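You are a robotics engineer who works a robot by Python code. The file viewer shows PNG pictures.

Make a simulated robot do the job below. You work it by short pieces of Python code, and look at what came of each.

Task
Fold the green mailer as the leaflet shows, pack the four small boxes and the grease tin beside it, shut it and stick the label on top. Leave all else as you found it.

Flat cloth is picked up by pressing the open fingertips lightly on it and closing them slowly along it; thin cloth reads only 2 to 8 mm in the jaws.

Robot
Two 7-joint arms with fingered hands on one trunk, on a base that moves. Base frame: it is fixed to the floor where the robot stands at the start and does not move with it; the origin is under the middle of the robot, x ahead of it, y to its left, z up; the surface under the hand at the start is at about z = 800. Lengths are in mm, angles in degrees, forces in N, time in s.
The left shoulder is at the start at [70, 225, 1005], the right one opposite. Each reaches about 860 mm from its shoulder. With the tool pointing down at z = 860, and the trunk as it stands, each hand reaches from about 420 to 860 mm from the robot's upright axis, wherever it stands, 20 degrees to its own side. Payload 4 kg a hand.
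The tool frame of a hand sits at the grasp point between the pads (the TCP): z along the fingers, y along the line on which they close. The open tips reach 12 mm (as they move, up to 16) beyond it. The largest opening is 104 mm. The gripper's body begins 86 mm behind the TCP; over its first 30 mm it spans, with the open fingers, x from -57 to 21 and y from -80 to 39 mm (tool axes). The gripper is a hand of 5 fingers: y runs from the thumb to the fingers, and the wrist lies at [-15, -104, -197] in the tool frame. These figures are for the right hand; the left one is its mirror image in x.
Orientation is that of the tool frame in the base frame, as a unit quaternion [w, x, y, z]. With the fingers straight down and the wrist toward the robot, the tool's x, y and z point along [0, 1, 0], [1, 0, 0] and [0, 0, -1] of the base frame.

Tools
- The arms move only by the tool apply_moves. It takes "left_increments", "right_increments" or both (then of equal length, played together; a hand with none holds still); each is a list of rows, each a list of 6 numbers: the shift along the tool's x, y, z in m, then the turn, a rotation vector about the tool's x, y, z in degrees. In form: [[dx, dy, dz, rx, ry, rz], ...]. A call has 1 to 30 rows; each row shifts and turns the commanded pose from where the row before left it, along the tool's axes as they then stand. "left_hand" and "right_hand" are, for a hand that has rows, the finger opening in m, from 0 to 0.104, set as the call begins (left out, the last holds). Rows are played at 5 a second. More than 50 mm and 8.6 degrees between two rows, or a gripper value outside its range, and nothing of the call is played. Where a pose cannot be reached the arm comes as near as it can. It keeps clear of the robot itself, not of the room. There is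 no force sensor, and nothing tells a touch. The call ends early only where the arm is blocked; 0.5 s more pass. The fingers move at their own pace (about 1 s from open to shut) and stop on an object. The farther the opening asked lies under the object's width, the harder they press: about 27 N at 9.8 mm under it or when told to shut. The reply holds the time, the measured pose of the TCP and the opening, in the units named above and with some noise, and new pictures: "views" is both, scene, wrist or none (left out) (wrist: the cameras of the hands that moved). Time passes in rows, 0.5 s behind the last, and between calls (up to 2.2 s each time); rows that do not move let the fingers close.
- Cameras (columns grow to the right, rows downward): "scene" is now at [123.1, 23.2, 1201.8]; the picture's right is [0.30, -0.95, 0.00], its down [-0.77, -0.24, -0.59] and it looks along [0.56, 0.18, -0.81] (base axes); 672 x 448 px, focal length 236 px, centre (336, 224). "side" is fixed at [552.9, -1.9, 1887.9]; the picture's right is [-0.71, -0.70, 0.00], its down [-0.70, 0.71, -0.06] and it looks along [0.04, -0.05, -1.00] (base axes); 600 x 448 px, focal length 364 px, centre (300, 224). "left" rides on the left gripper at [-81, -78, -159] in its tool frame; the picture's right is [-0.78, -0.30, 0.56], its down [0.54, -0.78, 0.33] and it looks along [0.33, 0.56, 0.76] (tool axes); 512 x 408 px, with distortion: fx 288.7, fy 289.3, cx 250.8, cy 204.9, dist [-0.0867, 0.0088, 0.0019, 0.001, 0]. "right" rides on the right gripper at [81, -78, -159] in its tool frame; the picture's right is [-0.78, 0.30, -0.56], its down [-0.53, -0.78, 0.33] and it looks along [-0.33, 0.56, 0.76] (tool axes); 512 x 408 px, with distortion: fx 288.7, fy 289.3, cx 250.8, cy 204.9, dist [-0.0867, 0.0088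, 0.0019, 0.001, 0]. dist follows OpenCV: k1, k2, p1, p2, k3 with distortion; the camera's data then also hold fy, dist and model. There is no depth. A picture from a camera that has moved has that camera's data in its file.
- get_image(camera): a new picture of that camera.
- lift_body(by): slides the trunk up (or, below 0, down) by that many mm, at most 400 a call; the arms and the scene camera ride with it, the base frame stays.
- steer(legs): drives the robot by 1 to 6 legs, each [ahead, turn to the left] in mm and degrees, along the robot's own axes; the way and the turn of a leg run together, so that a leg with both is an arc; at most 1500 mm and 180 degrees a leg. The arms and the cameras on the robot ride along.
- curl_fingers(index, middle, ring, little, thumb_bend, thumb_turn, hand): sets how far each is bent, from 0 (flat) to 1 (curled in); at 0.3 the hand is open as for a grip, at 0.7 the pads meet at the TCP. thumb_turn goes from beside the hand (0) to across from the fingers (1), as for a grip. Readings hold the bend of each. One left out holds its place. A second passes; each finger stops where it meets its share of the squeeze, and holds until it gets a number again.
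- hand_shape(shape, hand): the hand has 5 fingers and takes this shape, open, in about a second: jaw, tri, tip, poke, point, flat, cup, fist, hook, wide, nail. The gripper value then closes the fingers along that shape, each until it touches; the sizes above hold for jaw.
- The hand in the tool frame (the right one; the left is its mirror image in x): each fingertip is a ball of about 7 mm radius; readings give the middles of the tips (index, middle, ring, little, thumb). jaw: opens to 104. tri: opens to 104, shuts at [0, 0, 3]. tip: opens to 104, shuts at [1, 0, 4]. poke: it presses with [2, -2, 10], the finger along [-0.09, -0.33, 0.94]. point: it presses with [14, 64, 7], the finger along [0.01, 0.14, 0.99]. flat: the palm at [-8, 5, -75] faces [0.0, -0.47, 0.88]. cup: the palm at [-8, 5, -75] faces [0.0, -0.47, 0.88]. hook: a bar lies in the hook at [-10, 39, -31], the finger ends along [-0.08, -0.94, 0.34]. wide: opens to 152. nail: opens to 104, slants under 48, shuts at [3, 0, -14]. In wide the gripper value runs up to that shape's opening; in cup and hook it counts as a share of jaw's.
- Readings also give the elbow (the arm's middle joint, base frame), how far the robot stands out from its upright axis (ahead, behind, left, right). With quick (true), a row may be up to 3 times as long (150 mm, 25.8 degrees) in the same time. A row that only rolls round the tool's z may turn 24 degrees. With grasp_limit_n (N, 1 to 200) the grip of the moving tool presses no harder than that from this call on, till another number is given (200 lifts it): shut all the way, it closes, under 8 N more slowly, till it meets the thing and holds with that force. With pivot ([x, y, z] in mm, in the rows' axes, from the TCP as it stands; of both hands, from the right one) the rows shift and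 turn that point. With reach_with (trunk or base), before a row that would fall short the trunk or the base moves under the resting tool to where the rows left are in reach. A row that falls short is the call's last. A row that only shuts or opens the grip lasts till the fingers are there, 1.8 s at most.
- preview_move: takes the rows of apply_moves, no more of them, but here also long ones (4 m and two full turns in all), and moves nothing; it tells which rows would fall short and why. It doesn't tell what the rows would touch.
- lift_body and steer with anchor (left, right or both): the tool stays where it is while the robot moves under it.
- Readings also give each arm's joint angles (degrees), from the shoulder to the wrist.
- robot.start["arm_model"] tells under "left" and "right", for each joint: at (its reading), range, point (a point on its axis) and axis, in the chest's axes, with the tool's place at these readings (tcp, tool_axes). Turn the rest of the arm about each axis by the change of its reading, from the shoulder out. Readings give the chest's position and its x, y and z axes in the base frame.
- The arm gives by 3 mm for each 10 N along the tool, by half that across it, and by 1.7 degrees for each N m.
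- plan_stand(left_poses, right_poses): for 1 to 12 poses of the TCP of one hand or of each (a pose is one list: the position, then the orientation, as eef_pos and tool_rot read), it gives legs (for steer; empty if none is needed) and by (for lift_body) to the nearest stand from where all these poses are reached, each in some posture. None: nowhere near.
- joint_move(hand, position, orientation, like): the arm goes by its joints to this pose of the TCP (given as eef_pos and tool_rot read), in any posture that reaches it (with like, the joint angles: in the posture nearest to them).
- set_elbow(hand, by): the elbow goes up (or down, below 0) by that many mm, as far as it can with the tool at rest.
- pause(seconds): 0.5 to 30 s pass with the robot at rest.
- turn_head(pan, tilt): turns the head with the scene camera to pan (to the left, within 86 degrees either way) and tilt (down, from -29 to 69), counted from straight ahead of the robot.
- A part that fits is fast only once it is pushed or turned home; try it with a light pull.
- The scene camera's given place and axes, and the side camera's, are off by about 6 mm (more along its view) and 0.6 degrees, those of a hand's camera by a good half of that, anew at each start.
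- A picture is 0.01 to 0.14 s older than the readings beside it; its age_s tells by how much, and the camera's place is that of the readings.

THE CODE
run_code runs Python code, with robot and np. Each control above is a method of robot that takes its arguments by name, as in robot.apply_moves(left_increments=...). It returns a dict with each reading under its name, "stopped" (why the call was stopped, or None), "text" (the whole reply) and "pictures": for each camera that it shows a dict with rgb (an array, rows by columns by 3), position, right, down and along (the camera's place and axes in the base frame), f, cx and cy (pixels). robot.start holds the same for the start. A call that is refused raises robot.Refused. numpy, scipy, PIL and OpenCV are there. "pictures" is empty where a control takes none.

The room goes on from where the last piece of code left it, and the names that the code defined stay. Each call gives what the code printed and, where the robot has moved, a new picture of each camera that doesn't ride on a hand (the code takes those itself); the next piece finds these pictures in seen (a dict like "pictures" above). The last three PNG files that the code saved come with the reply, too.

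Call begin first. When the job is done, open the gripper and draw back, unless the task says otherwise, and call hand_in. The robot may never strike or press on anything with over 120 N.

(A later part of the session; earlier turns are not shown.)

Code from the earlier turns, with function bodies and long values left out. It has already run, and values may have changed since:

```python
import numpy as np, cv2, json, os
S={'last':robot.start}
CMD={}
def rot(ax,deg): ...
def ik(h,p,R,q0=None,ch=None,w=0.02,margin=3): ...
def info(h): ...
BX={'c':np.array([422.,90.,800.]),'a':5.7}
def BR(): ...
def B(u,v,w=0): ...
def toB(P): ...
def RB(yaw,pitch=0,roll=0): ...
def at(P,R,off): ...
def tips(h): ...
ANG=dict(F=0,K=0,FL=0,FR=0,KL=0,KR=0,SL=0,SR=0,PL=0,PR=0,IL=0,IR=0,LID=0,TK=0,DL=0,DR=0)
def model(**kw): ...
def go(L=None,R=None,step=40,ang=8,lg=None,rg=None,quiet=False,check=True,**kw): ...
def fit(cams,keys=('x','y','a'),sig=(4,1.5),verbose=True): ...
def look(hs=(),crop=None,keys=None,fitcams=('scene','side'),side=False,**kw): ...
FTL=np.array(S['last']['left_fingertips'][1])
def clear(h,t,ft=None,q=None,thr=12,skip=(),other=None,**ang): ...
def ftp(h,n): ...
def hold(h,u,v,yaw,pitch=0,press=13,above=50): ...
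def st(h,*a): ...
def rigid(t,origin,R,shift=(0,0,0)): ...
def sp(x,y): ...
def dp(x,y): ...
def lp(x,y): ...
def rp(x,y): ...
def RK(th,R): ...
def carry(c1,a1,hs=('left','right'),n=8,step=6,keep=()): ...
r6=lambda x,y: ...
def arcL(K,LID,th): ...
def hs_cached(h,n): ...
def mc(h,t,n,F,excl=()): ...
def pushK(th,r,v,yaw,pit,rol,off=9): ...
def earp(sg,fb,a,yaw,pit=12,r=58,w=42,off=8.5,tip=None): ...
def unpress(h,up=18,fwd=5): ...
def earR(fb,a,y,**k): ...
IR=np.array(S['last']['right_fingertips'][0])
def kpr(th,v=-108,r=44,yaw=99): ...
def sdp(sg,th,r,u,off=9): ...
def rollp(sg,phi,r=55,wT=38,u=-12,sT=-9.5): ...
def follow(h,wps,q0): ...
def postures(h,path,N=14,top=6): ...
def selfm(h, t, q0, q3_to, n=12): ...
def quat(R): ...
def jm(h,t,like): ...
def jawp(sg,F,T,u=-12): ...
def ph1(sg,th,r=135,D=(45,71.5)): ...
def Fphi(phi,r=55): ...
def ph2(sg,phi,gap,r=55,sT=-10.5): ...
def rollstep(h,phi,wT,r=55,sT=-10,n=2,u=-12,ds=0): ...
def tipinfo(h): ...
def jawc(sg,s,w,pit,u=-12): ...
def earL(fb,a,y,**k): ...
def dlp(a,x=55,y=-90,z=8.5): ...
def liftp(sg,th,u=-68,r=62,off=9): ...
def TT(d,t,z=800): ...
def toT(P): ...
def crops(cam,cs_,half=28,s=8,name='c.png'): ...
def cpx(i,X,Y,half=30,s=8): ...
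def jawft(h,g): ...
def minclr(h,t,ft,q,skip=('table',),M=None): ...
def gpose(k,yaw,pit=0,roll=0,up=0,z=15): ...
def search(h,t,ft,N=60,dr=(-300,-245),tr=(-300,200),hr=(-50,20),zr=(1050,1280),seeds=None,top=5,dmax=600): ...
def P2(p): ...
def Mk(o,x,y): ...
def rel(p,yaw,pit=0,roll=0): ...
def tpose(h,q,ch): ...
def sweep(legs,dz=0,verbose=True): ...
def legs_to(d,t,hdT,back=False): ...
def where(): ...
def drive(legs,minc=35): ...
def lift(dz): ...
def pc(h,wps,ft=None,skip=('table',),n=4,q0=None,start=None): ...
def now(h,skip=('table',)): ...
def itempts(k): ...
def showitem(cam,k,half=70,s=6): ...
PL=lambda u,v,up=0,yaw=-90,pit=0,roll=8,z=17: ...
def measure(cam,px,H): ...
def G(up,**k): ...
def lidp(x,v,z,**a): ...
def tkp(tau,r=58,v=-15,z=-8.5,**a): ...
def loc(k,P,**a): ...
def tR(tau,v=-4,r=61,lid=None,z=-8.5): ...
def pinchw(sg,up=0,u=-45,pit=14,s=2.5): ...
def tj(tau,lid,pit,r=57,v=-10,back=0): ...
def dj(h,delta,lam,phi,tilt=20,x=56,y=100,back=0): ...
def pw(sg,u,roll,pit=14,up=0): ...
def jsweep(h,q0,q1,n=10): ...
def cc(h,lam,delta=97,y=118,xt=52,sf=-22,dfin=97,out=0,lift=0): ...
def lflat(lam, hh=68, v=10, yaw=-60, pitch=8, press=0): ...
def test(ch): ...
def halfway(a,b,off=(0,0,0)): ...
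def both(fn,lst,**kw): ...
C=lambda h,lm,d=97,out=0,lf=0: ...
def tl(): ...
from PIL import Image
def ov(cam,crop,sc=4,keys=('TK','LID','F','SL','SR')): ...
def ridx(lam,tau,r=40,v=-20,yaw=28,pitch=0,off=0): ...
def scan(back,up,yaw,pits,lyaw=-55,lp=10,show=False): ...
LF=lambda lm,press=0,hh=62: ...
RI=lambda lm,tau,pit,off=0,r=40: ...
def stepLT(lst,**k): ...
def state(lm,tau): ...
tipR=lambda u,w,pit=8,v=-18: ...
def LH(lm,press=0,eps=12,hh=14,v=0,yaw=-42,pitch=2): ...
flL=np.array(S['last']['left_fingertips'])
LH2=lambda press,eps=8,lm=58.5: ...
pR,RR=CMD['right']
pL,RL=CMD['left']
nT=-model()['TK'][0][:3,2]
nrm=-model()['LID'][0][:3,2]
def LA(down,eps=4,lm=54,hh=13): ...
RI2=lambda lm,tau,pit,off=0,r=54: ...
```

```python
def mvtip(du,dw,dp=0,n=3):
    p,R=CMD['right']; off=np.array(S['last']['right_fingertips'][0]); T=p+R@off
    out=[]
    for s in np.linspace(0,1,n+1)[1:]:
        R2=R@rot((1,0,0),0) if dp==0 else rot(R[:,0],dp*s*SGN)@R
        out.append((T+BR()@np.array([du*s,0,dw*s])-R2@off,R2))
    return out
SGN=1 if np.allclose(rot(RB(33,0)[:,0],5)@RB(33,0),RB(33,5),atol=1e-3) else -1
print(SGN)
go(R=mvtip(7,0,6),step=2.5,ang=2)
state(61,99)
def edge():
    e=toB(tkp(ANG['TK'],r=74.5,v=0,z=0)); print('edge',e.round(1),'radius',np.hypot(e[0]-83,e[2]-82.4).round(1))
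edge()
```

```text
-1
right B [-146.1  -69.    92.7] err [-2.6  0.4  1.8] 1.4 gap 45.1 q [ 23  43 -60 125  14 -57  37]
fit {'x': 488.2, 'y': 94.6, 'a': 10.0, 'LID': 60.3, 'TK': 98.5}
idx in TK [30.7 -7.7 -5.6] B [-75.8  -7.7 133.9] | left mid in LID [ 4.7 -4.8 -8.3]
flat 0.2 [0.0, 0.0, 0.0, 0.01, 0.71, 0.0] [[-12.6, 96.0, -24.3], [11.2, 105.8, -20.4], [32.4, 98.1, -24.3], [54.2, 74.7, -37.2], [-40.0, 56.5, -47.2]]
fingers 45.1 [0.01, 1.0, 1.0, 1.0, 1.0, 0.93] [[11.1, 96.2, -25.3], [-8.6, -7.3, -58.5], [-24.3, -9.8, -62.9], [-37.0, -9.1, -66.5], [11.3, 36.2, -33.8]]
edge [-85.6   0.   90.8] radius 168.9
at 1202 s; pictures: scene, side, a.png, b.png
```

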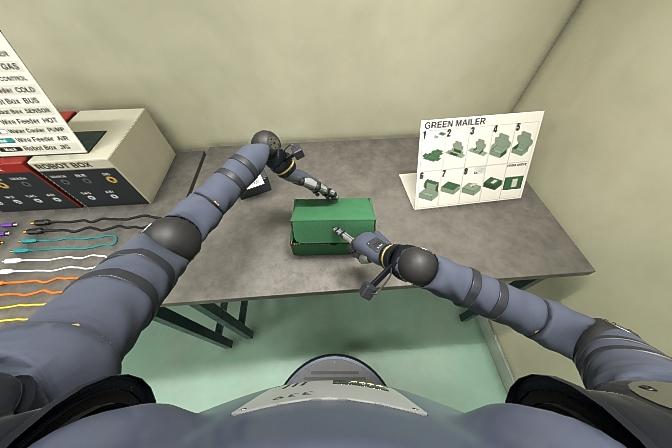

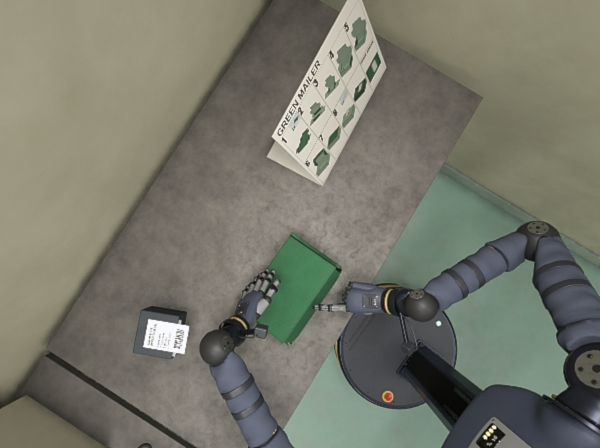

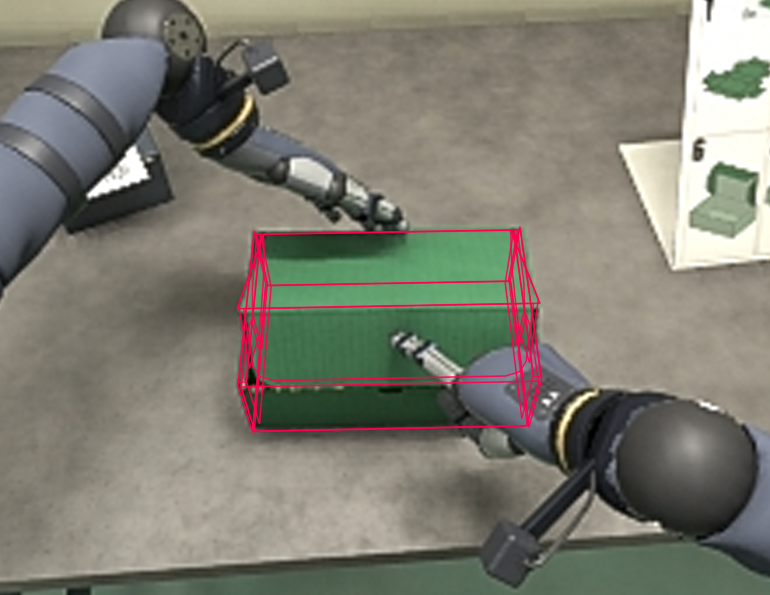

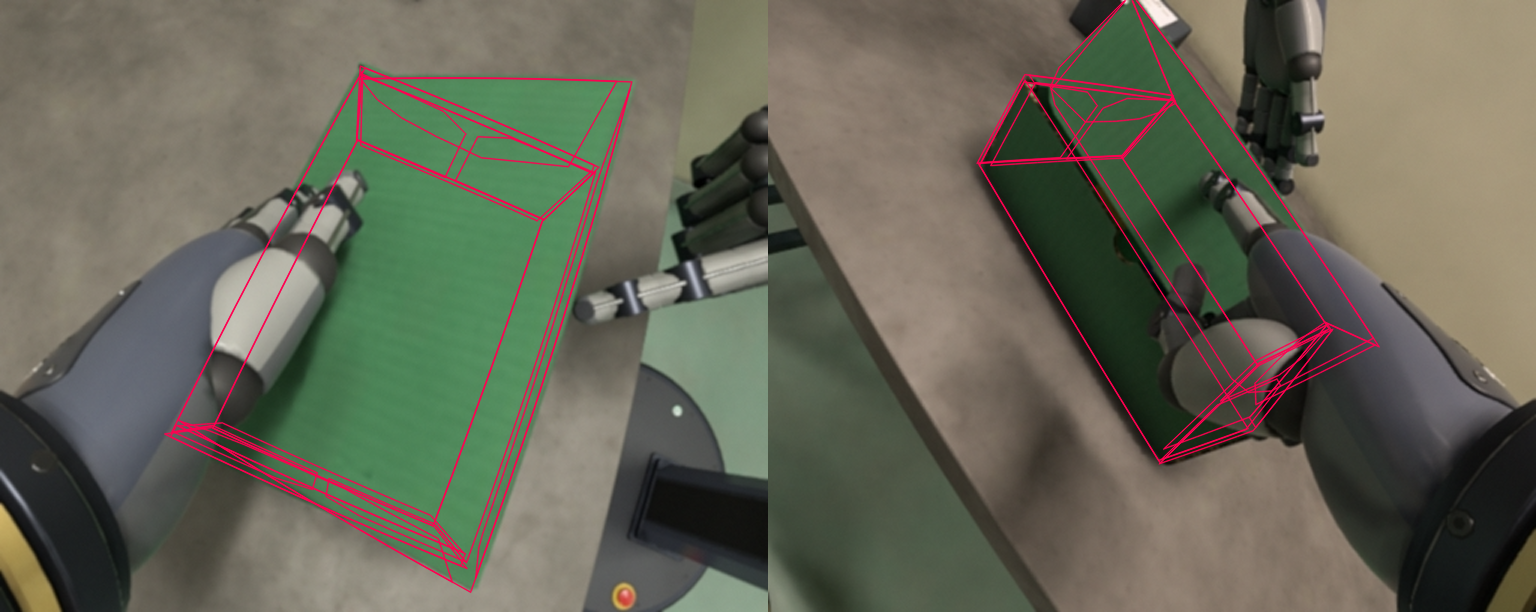

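```python
go(R=mvtip(5.5,-3,0),step=2,ang=2)
state(60.5,105); edge()
def zoomR():
    Image.fromarray(np.hstack([ov(S['im']['right'],(130,0,400,320),sc=3,keys=('TK','F')),np.clip(np.array(Image.fromarray(S['im']['right']['rgb'][0:320,130:400]).resize((810,960),Image.BICUBIC))*1.8,0,255).astype(np.uint8)])).save('c.png')
zoomR()
```

```text
right B [-139.1  -68.5   91.8] err [-2.7 -0.5  3.9] 1.1 gap 43.3 q [ 23  42 -60 124  14 -56  37]
fit {'x': 489.6, 'y': 95.6, 'a': 10.1, 'LID': 65.8, 'TK': 103.9}
idx in TK [20.2 -5.7 -7.6] B [-77.5  -5.7 128.1] | left mid in LID [ 4.  -4.9 -8.7]
flat 0.2 [0.0, 0.0, 0.01, 0.01, 0.71, 0.0] [[-12.6, 96.0, -24.3], [11.3, 105.4, -18.8], [31.3, 96.8, -25.0], [54.2, 74.7, -37.2], [-40.0, 56.5, -47.2]]
fingers 43.3 [0.02, 1.0, 1.0, 1.0, 1.0, 0.93] [[17.8, 92.6, -20.8], [-8.6, -7.3, -58.5], [-24.3, -9.8, -62.9], [-37.0, -9.1, -66.5], [11.3, 36.2, -33.8]]
edge [-78.8   0.   73.2] radius 162.0
at 1204 s; pictures: scene, side, a.png, b.png, c.png
```

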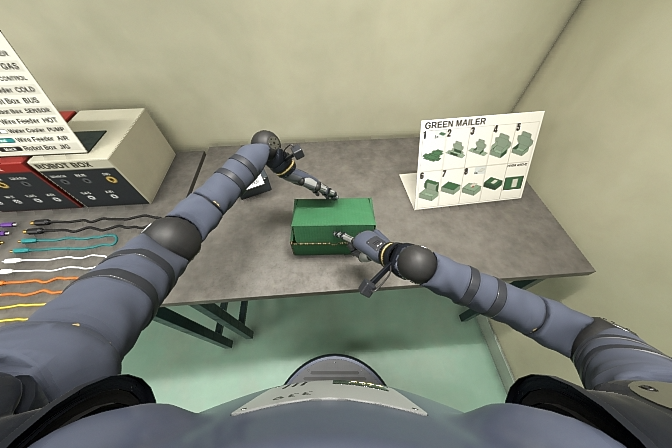

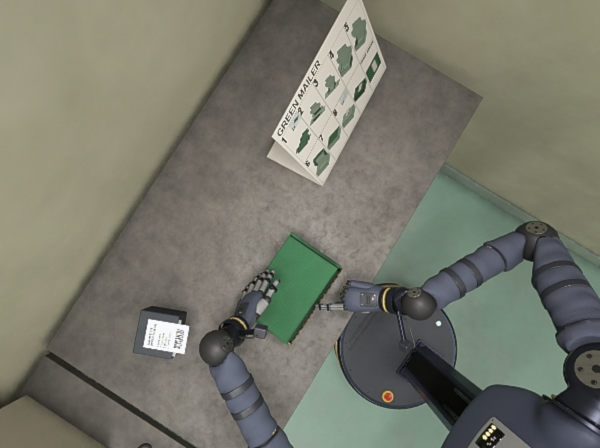

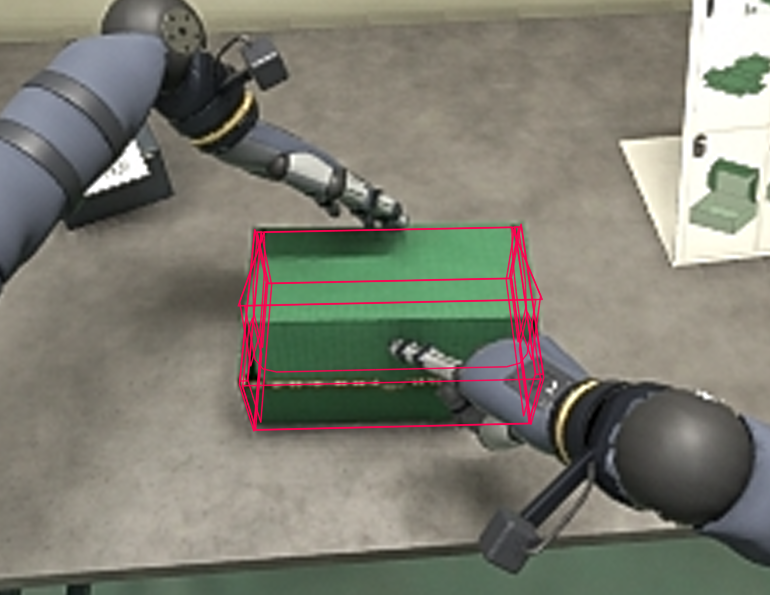

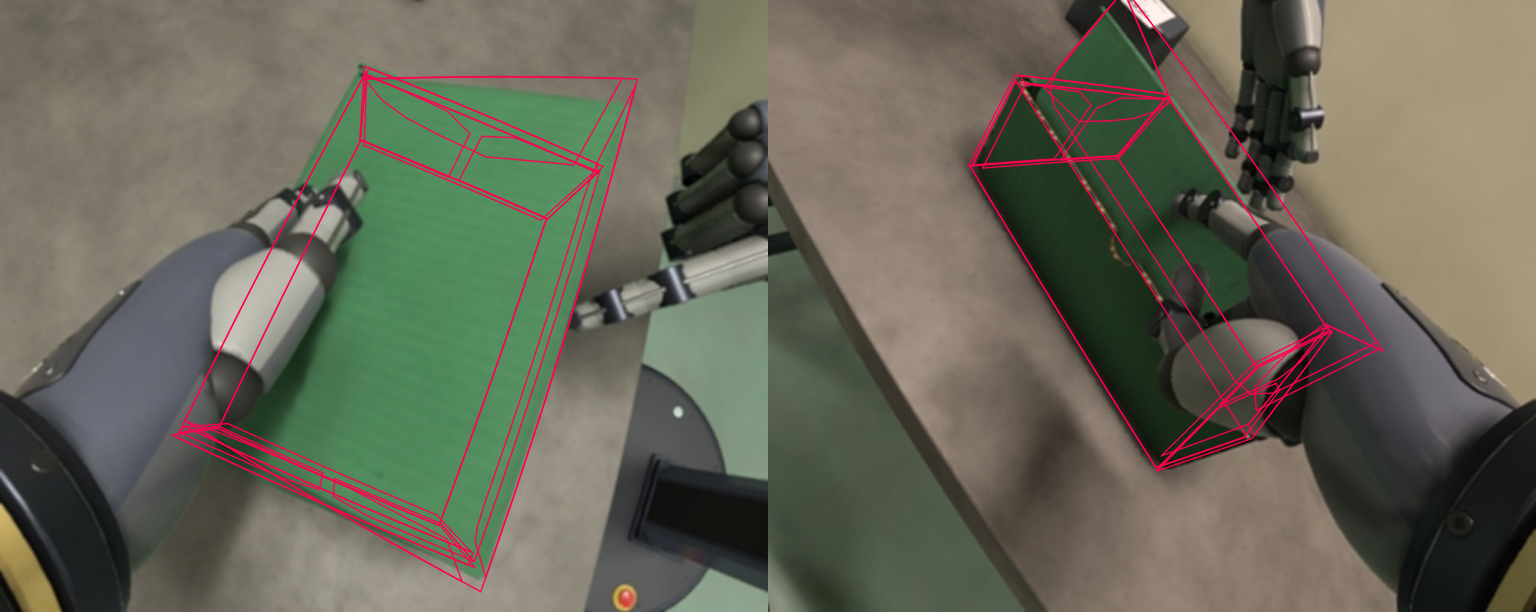

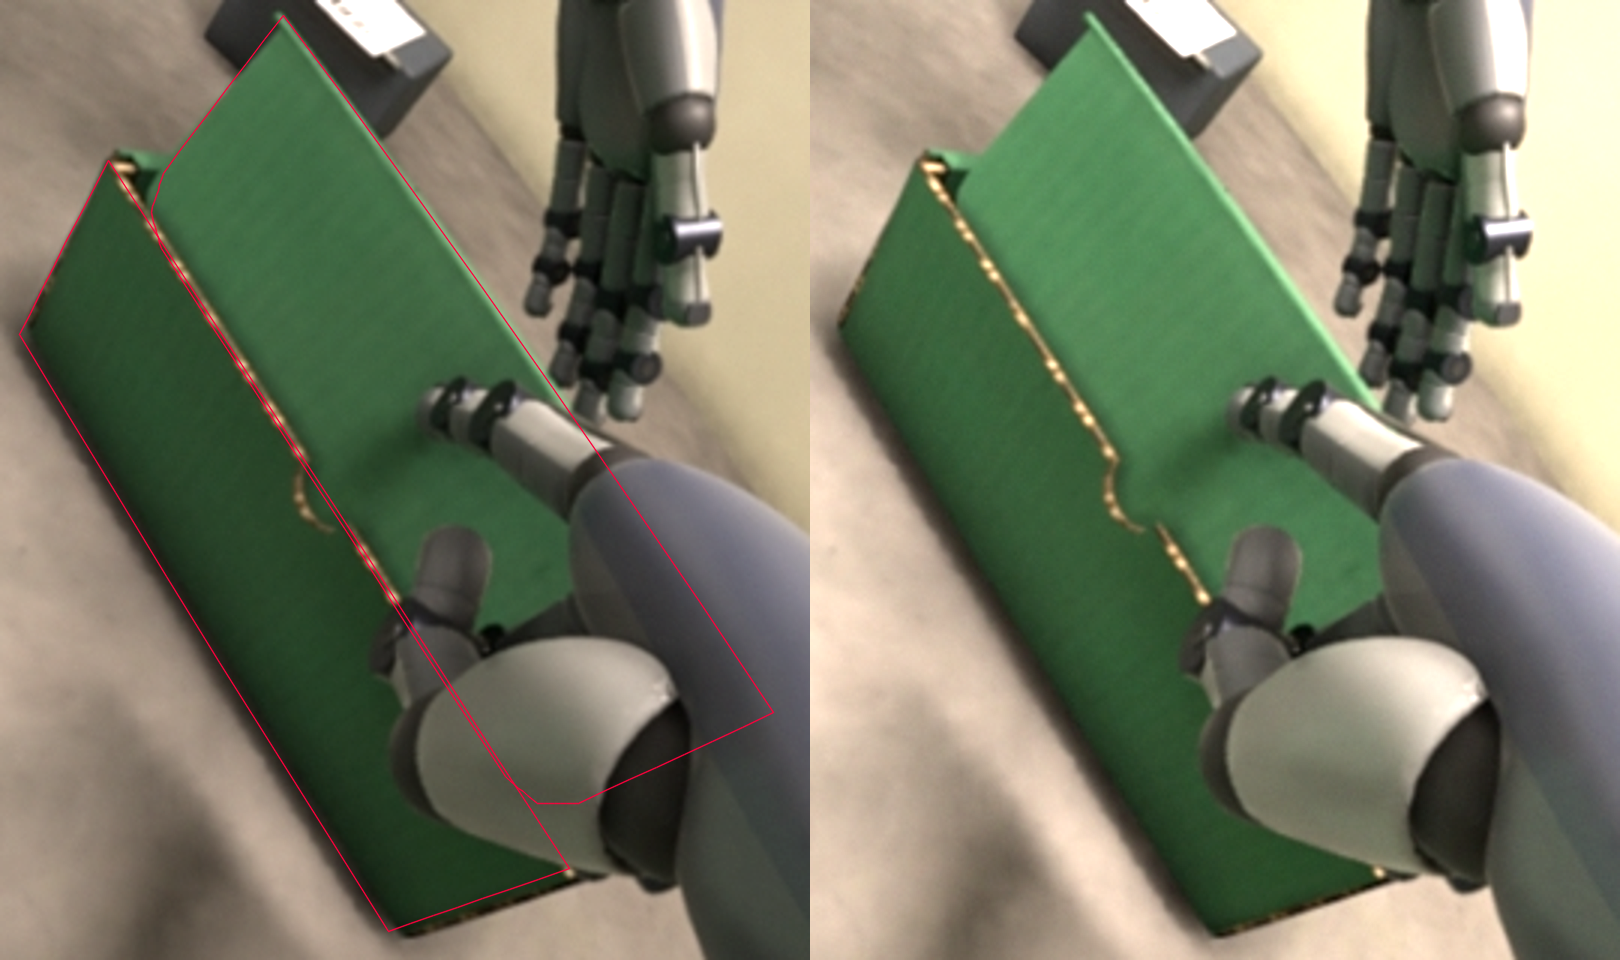

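```python
go(R=mvtip(-2.8,-10,0,n=2),step=3,ang=2,quiet=True)
go(R=mvtip(-3.2,-15,0,n=3),step=3,ang=2)
state(74,102); edge(); zoomR()
```

```text
right B [-145.5  -65.7   64.3] err [-1.5  2.8  1.4] 0.5 gap 45.5 q [ 22  42 -61 120  12 -53  38]
fit {'x': 489.9, 'y': 94.1, 'a': 10.2, 'LID': 61.6, 'TK': 125.9}
idx in TK [ 50.7  -5.9 -20.9] B [-74.9  -5.9 104.3] | left mid in LID [ 6.9 -2.3 -6.3]
flat 0.2 [0.0, 0.0, 0.0, 0.01, 0.71, 0.0] [[-12.6, 96.0, -24.3], [10.2, 106.6, -20.2], [34.2, 99.5, -29.4], [54.2, 74.7, -37.2], [-40.0, 56.5, -47.2]]
fingers 45.5 [0.01, 1.0, 1.0, 1.0, 1.0, 0.93] [[9.9, 96.2, -25.2], [-8.6, -7.3, -58.5], [-24.3, -9.8, -62.9], [-37.0, -9.1, -66.5], [11.3, 36.2, -33.8]]
edge [-50.6   0.   83.8] radius 133.6
at 1207 s; pictures: scene, side, a.png, b.png, c.png
```

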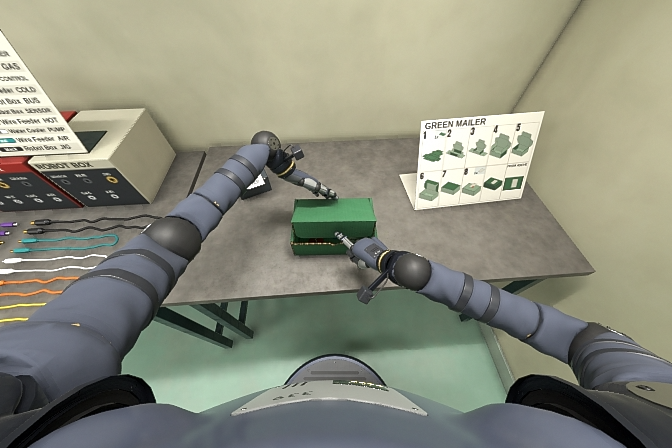

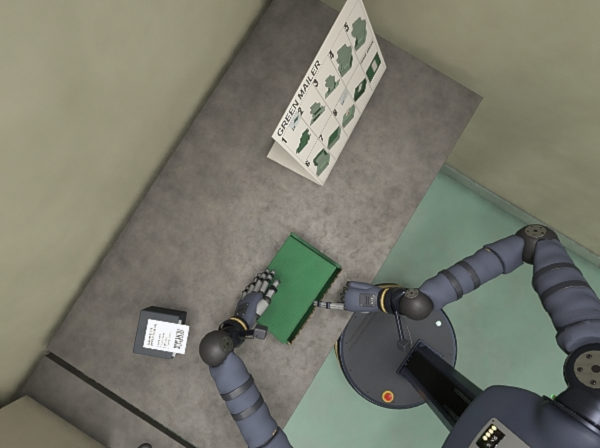

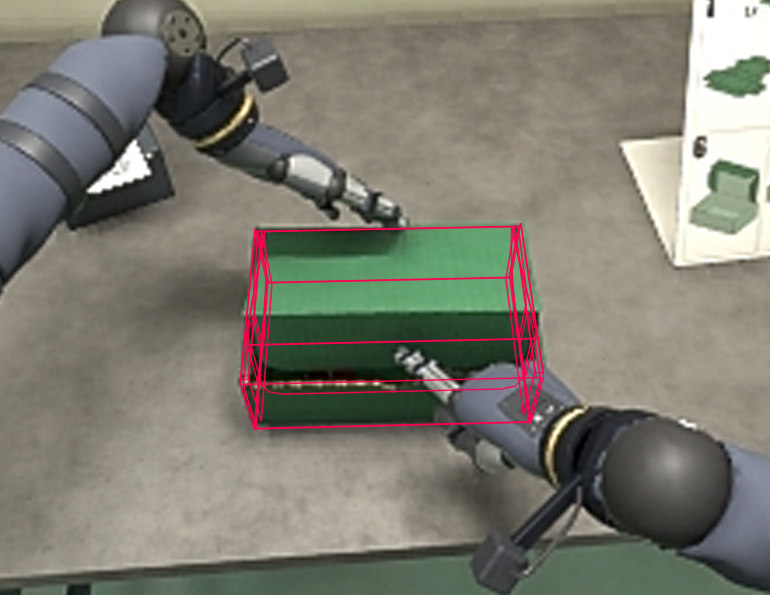

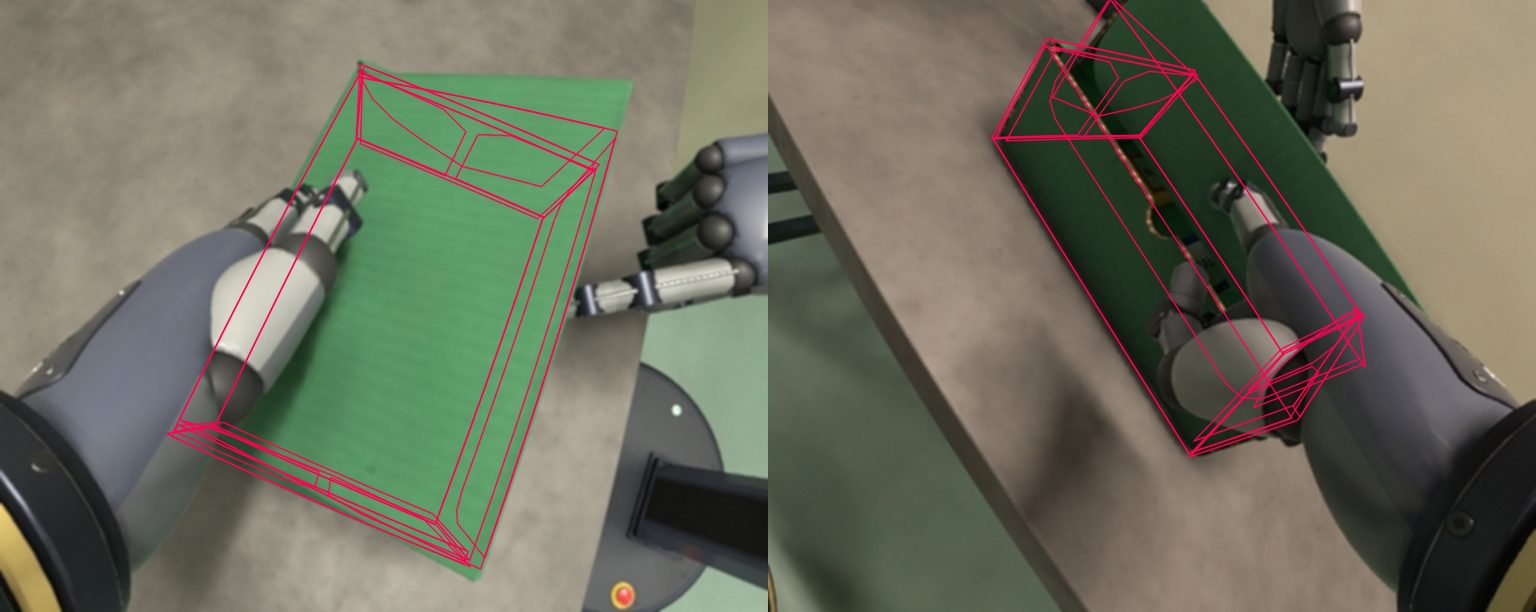

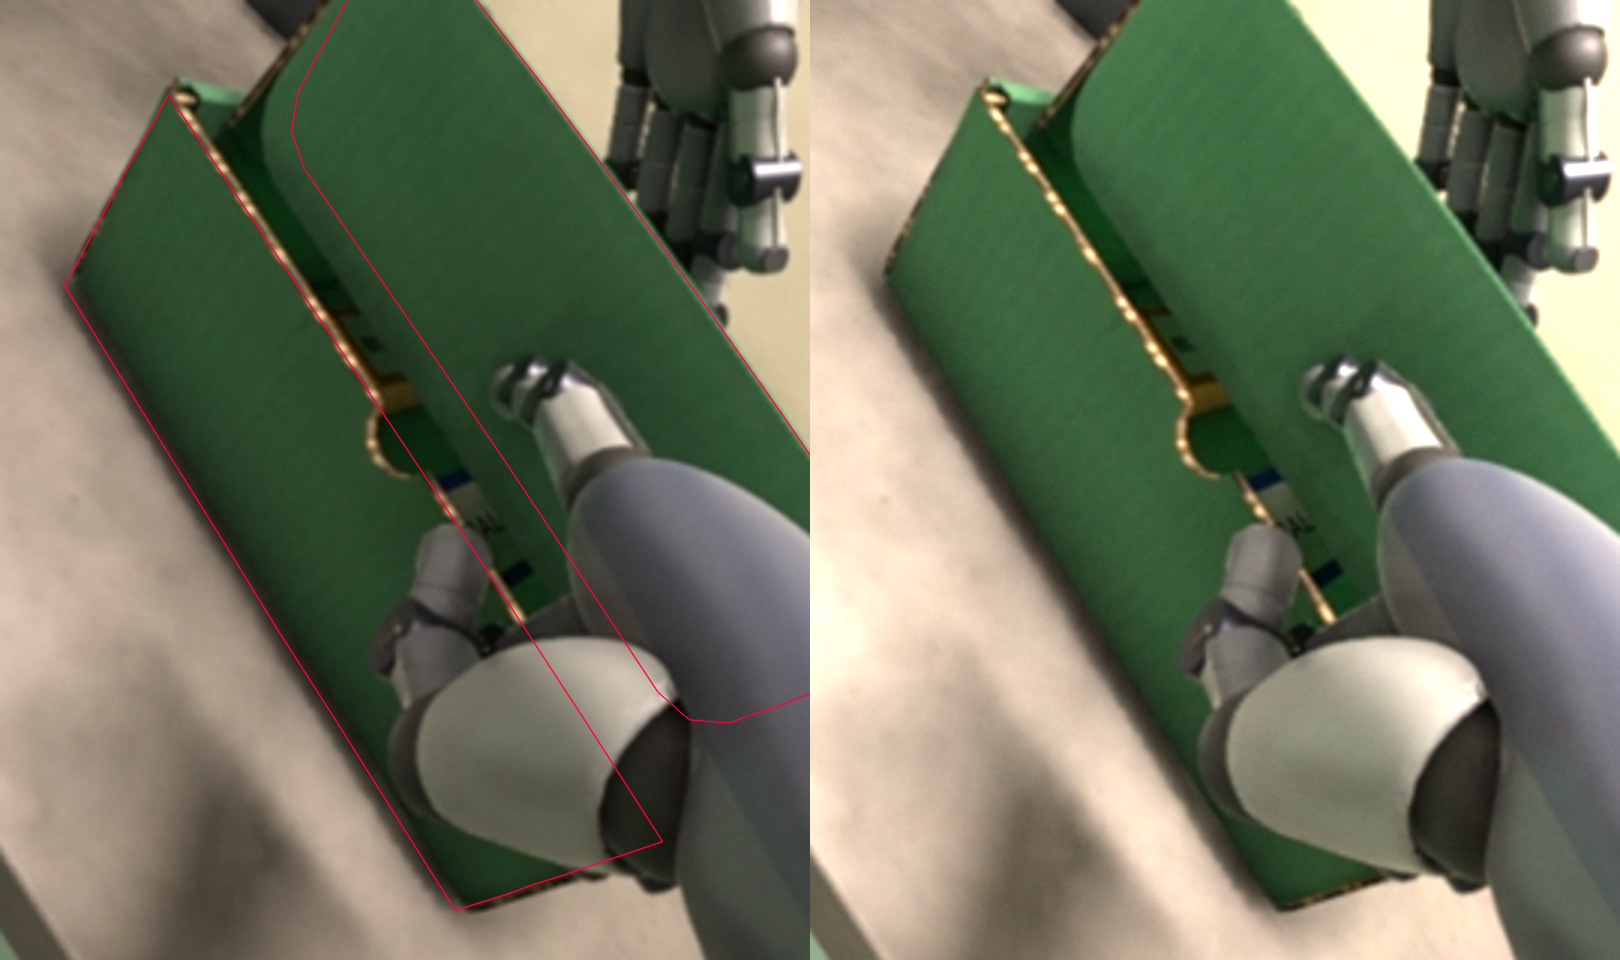

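```python
BX['c']=np.array([489.7,94.8,800.]); BX['a']=10.0; ANG.update(LID=61.6,TK=112)
def rollL(deg,down=0,n=4):
    p,R=CMD['left']; T=p+R@FTL; out=[]
    for s in np.linspace(0,1,n+1)[1:]:
        R2=rot(BR()[:,1],-deg*s)@R
        out.append((T-np.array([0,0,down*s])-R2@FTL,R2))
    return out
t=rollL(46)[-1]; q,e,_=ik('left',t[0],t[1],np.array(S['last']['left_joint angles']))
print(q,e,clear('left',t,flL,q,thr=14,other=None,LID=74,TK=103))
go(R=mvtip(-4.5,0,0,n=2),step=3,quiet=True)
go(L=rollL(33),step=8,ang=3)
state(63,107); edge()
print([loc('LID',p)[[0,2]].round().tolist() for p in tips('left')]); zoomR()
```

```text
[ 29.7  25.9 -46.1  90.3  40.3 -50.8  -3.7] 0.006184745408022658 K:ringT-4,middleT-4,ringM+3 LID:thumbT-9,thumbM-9,middleT-8
left B [-6.7 60.9 75.2] err [ 0.6 -2.8  6.3] 2.3 gap 0.2 q [ 39  28 -51  87  55 -58  -1]
fit {'x': 492.8, 'y': 95.5, 'a': 10.5, 'LID': 67.4, 'TK': 96.6}
idx in TK [35.8 -7.7 -3. ] B [-80.7  -7.7 108.9] | left mid in LID [ 9.6 -5.  -7.9]
flat 0.2 [0.0, 0.0, 0.01, 0.01, 0.71, 0.0] [[-10.5, 98.5, -26.7], [12.3, 107.5, -20.7], [32.5, 97.3, -25.0], [54.2, 74.7, -37.2], [-41.3, 55.5, -47.7]]
fingers 47.8 [0.0, 1.0, 1.0, 1.0, 1.0, 0.93] [[9.5, 98.9, -29.4], [-8.6, -7.3, -58.5], [-24.3, -9.8, -62.9], [-37.0, -9.1, -66.5], [11.3, 36.2, -33.8]]
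edge [-87.8  -0.   70.7] radius 171.2
[[33.0, -9.0], [10.0, -8.0], [3.0, -12.0], [6.0, -21.0], [89.0, -14.0]]
at 1211 s; pictures: scene, side, a.png, b.png, c.png
```

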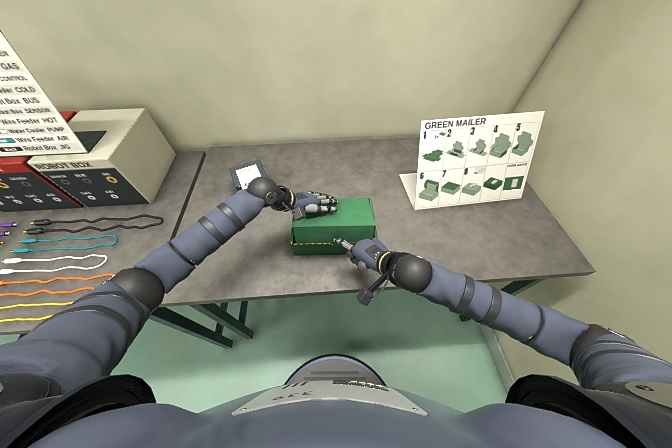

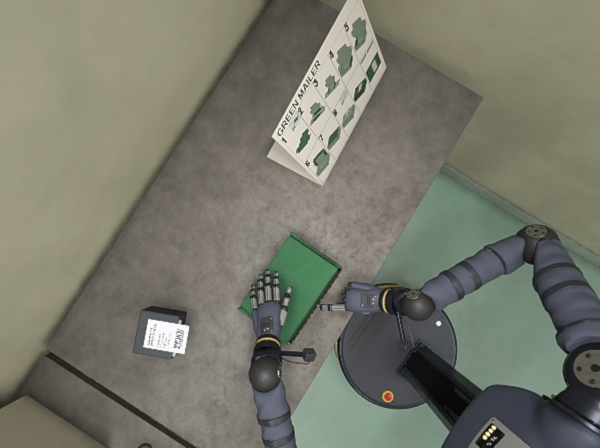

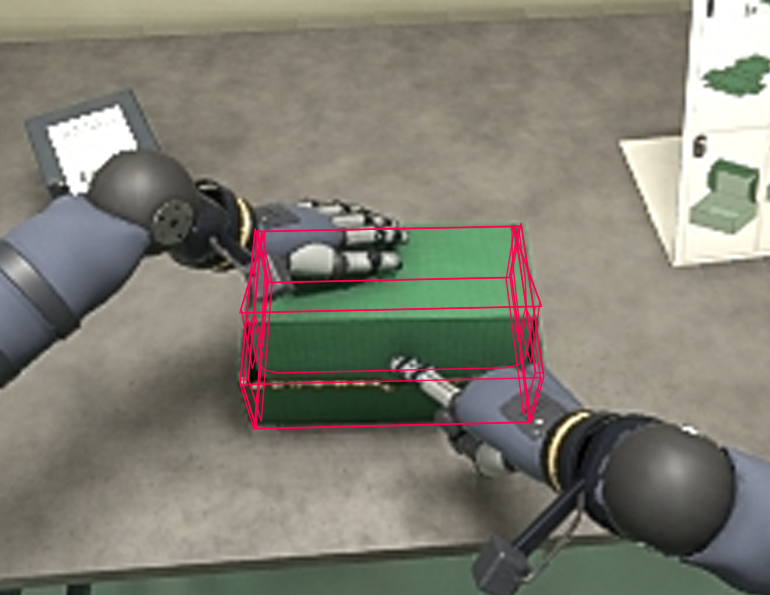

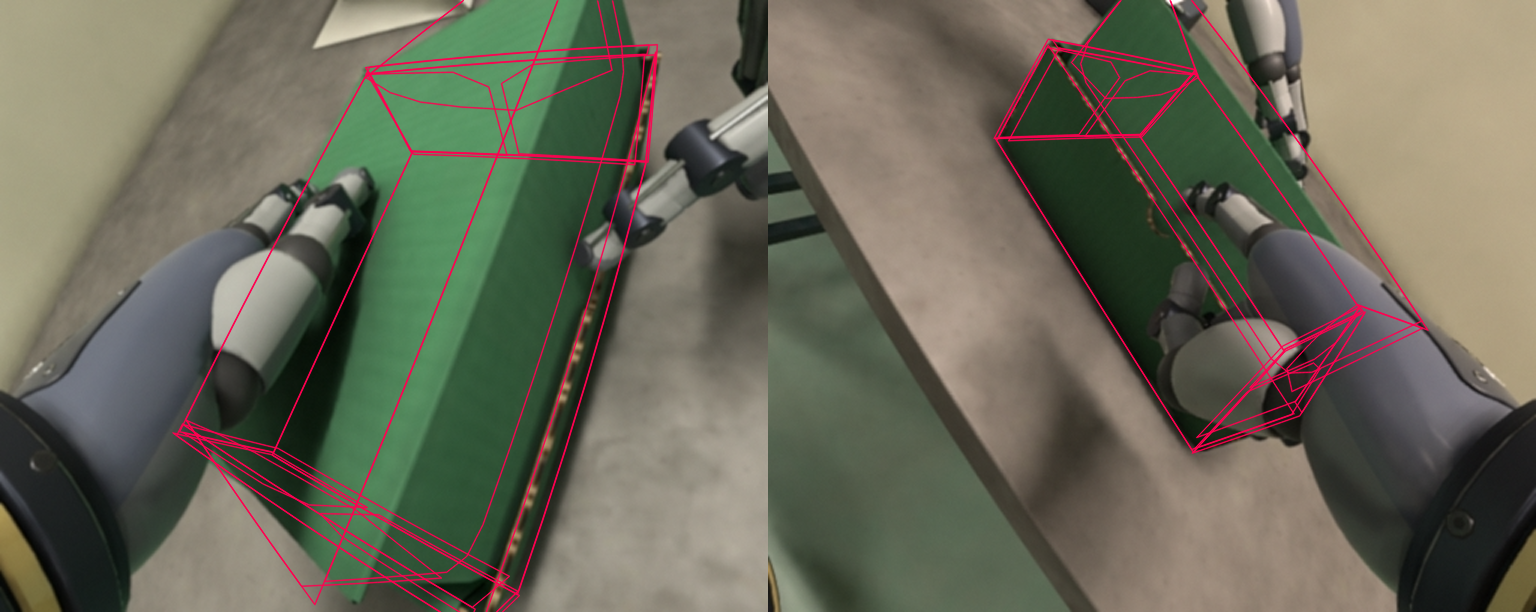

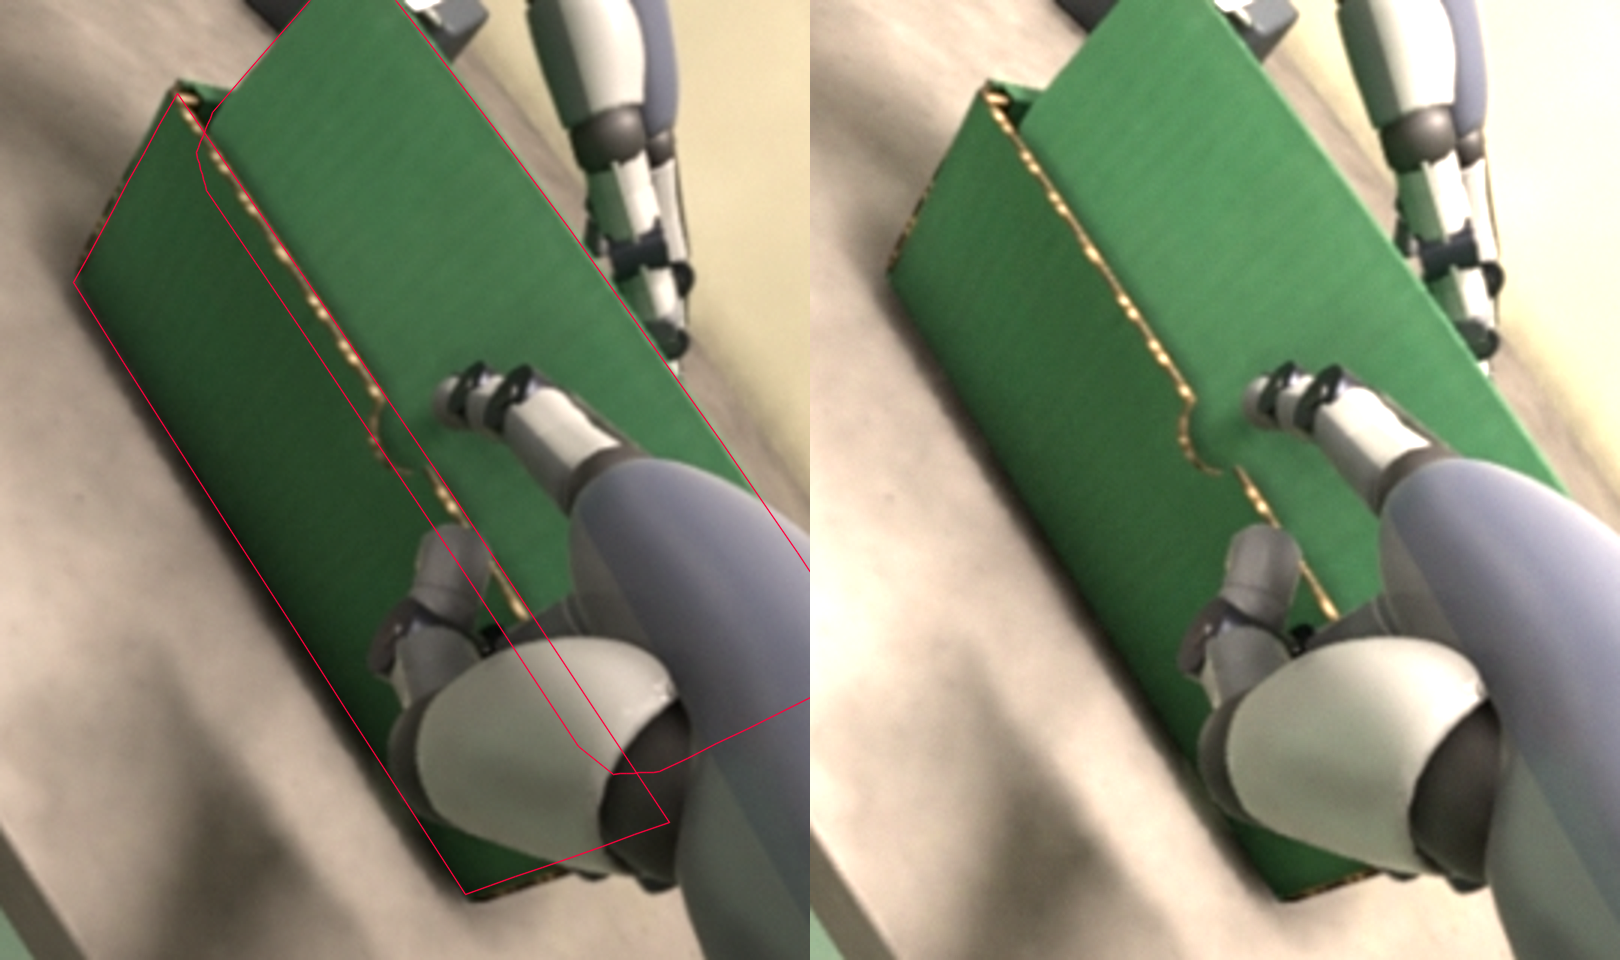

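```python
BX['c']=np.array([490.5,95.0,800.]); BX['a']=10.2
a_=mvtip(-2,-2,0,n=2)
go(L=rollL(6,n=2),R=a_,step=5,ang=2,quiet=True)
go(R=mvtip(-30,6,0,n=3),step=6,quiet=True)
go(L=rollL(6,n=2),step=6,ang=2)
ANG['TK']=100
look(hs=('left','right'),LID=73,TK=100)
fit([S['im']['scene'],S['im']['side'],S['im']['left'],S['im']['right']],keys=('x','y','a','LID'))
print([loc('LID',p)[[0,2]].round().tolist() for p in tips('left')]); info('left')
```

```text
left B [-2.7 62.3 57.2] err [ 0.8 -1.4  5.7] 2.1 gap 96.0 q [ 33  29 -51  92  42 -47   1]
fit {'x': 492.1, 'y': 94.9, 'a': 10.2, 'LID': 78.9}
[[34.0, -6.0], [9.0, -6.0], [1.0, -11.0], [4.0, -22.0], [84.0, -15.0]]
flat 96.0 [0.0, 0.0, 0.0, 0.01, 0.32, 0.0] [[-12.7, 95.3, -24.5], [11.6, 105.7, -18.7], [31.2, 97.5, -23.2], [54.2, 74.7, -37.2], [-40.1, 57.3, -47.3]]
at 1216 s; pictures: scene, side, a.png, b.png
```

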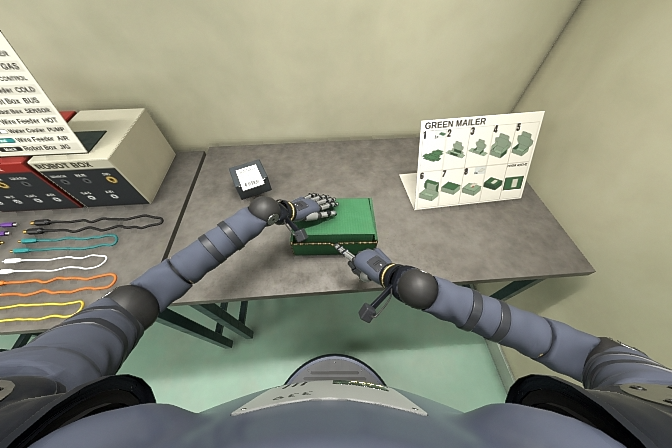

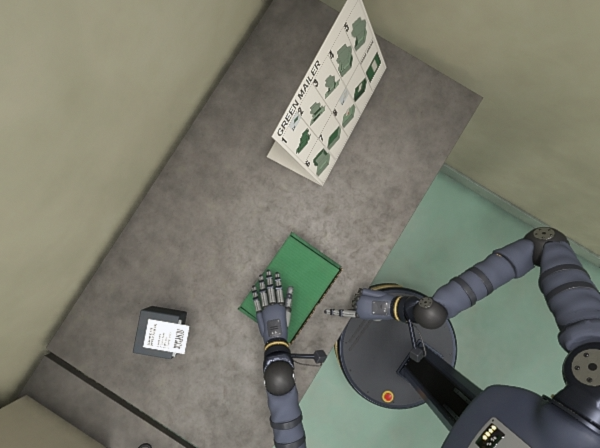

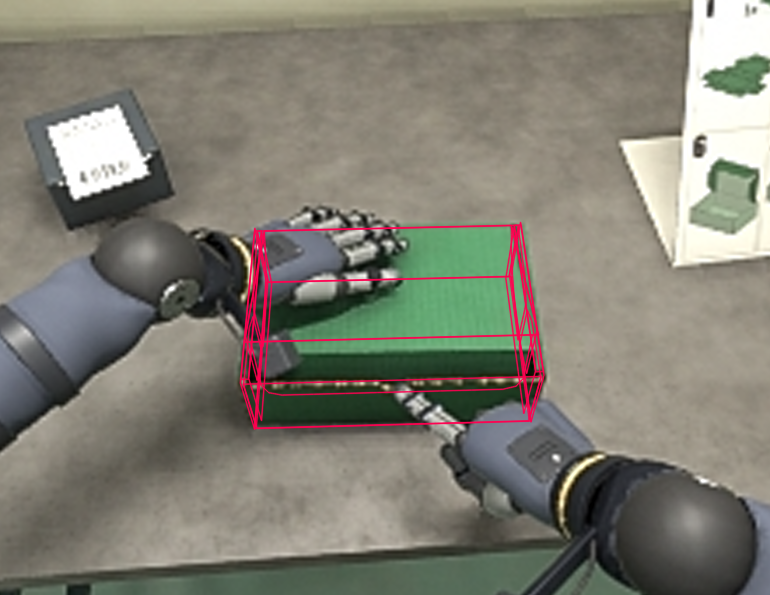

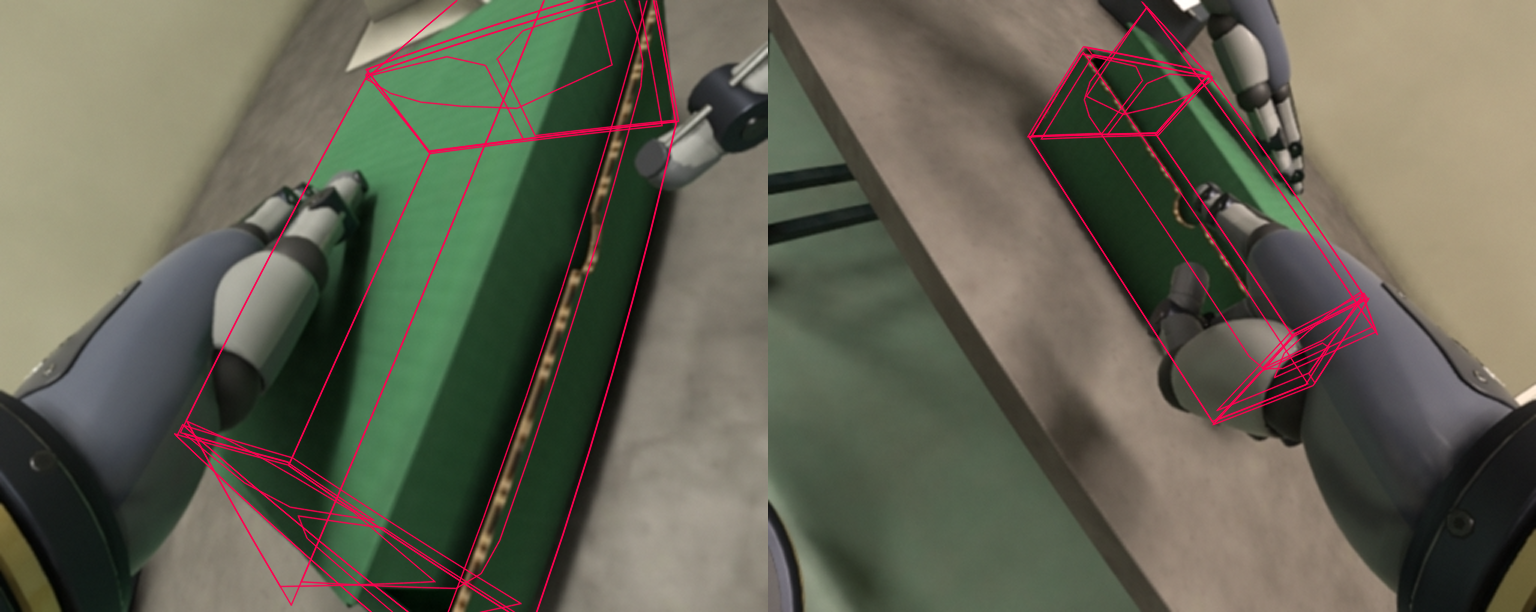

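```python
tipR=lambda u,w,pit=-5,v=-30,yaw=35: at(B(u,v,w),RB(yaw,pit),IR)
wp=[tipR(-118,140,3,v=-15),tipR(-80,145),tipR(-62,135)]
pc('right',wp,ft=np.array(S['last']['right_fingertips']))
print(clear('right',tipR(-64,88),np.array(S['last']['right_fingertips']),None,thr=15,other=None,LID=89,TK=90))
go(R=wp,step=15,ang=5,quiet=True)
go(R=[tipR(-62,118),tipR(-63,104),tipR(-64,92)],step=4)
look(hs=('left','right'),LID=88,TK=91)
fit([S['im']['scene'],S['im']['side'],S['im']['left'],S['im']['right']],keys=('x','y','a','LID'))
print(toB(tips('right')[0])); info('right')
```

```text
[-513.  -90.  910.] [ 25  45 -60 132  21 -66  37] IKerr 0.0 28 LID:indexT
[-538. -109.  928.] [ 35  43 -58 126  37 -74  31] IKerr 0.0 27 TK:indexT
[-551. -110.  918.] [ 35  41 -58 121  37 -72  29] IKerr 0.0 19 LID:indexT
LID:indexT-3,indexM+8 TK:indexT+10,indexM+12
right B [-138.2  -96.1   75.4] err [-1.   0.1  0.3] 0.4 gap 48.4 q [ 32  42 -61 117  33 -66  28]
fit {'x': 491.2, 'y': 95.2, 'a': 10.3, 'LID': 91.3}
[-60.8 -27.4  95.6]
fingers 48.4 [0.0, 1.0, 1.0, 1.0, 1.0, 0.93] [[12.1, 100.3, -28.9], [-8.6, -7.3, -58.5], [-24.3, -9.8, -62.9], [-37.0, -9.1, -66.5], [11.3, 36.2, -33.8]]
at 1221 s; pictures: scene, side, a.png, b.png
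```

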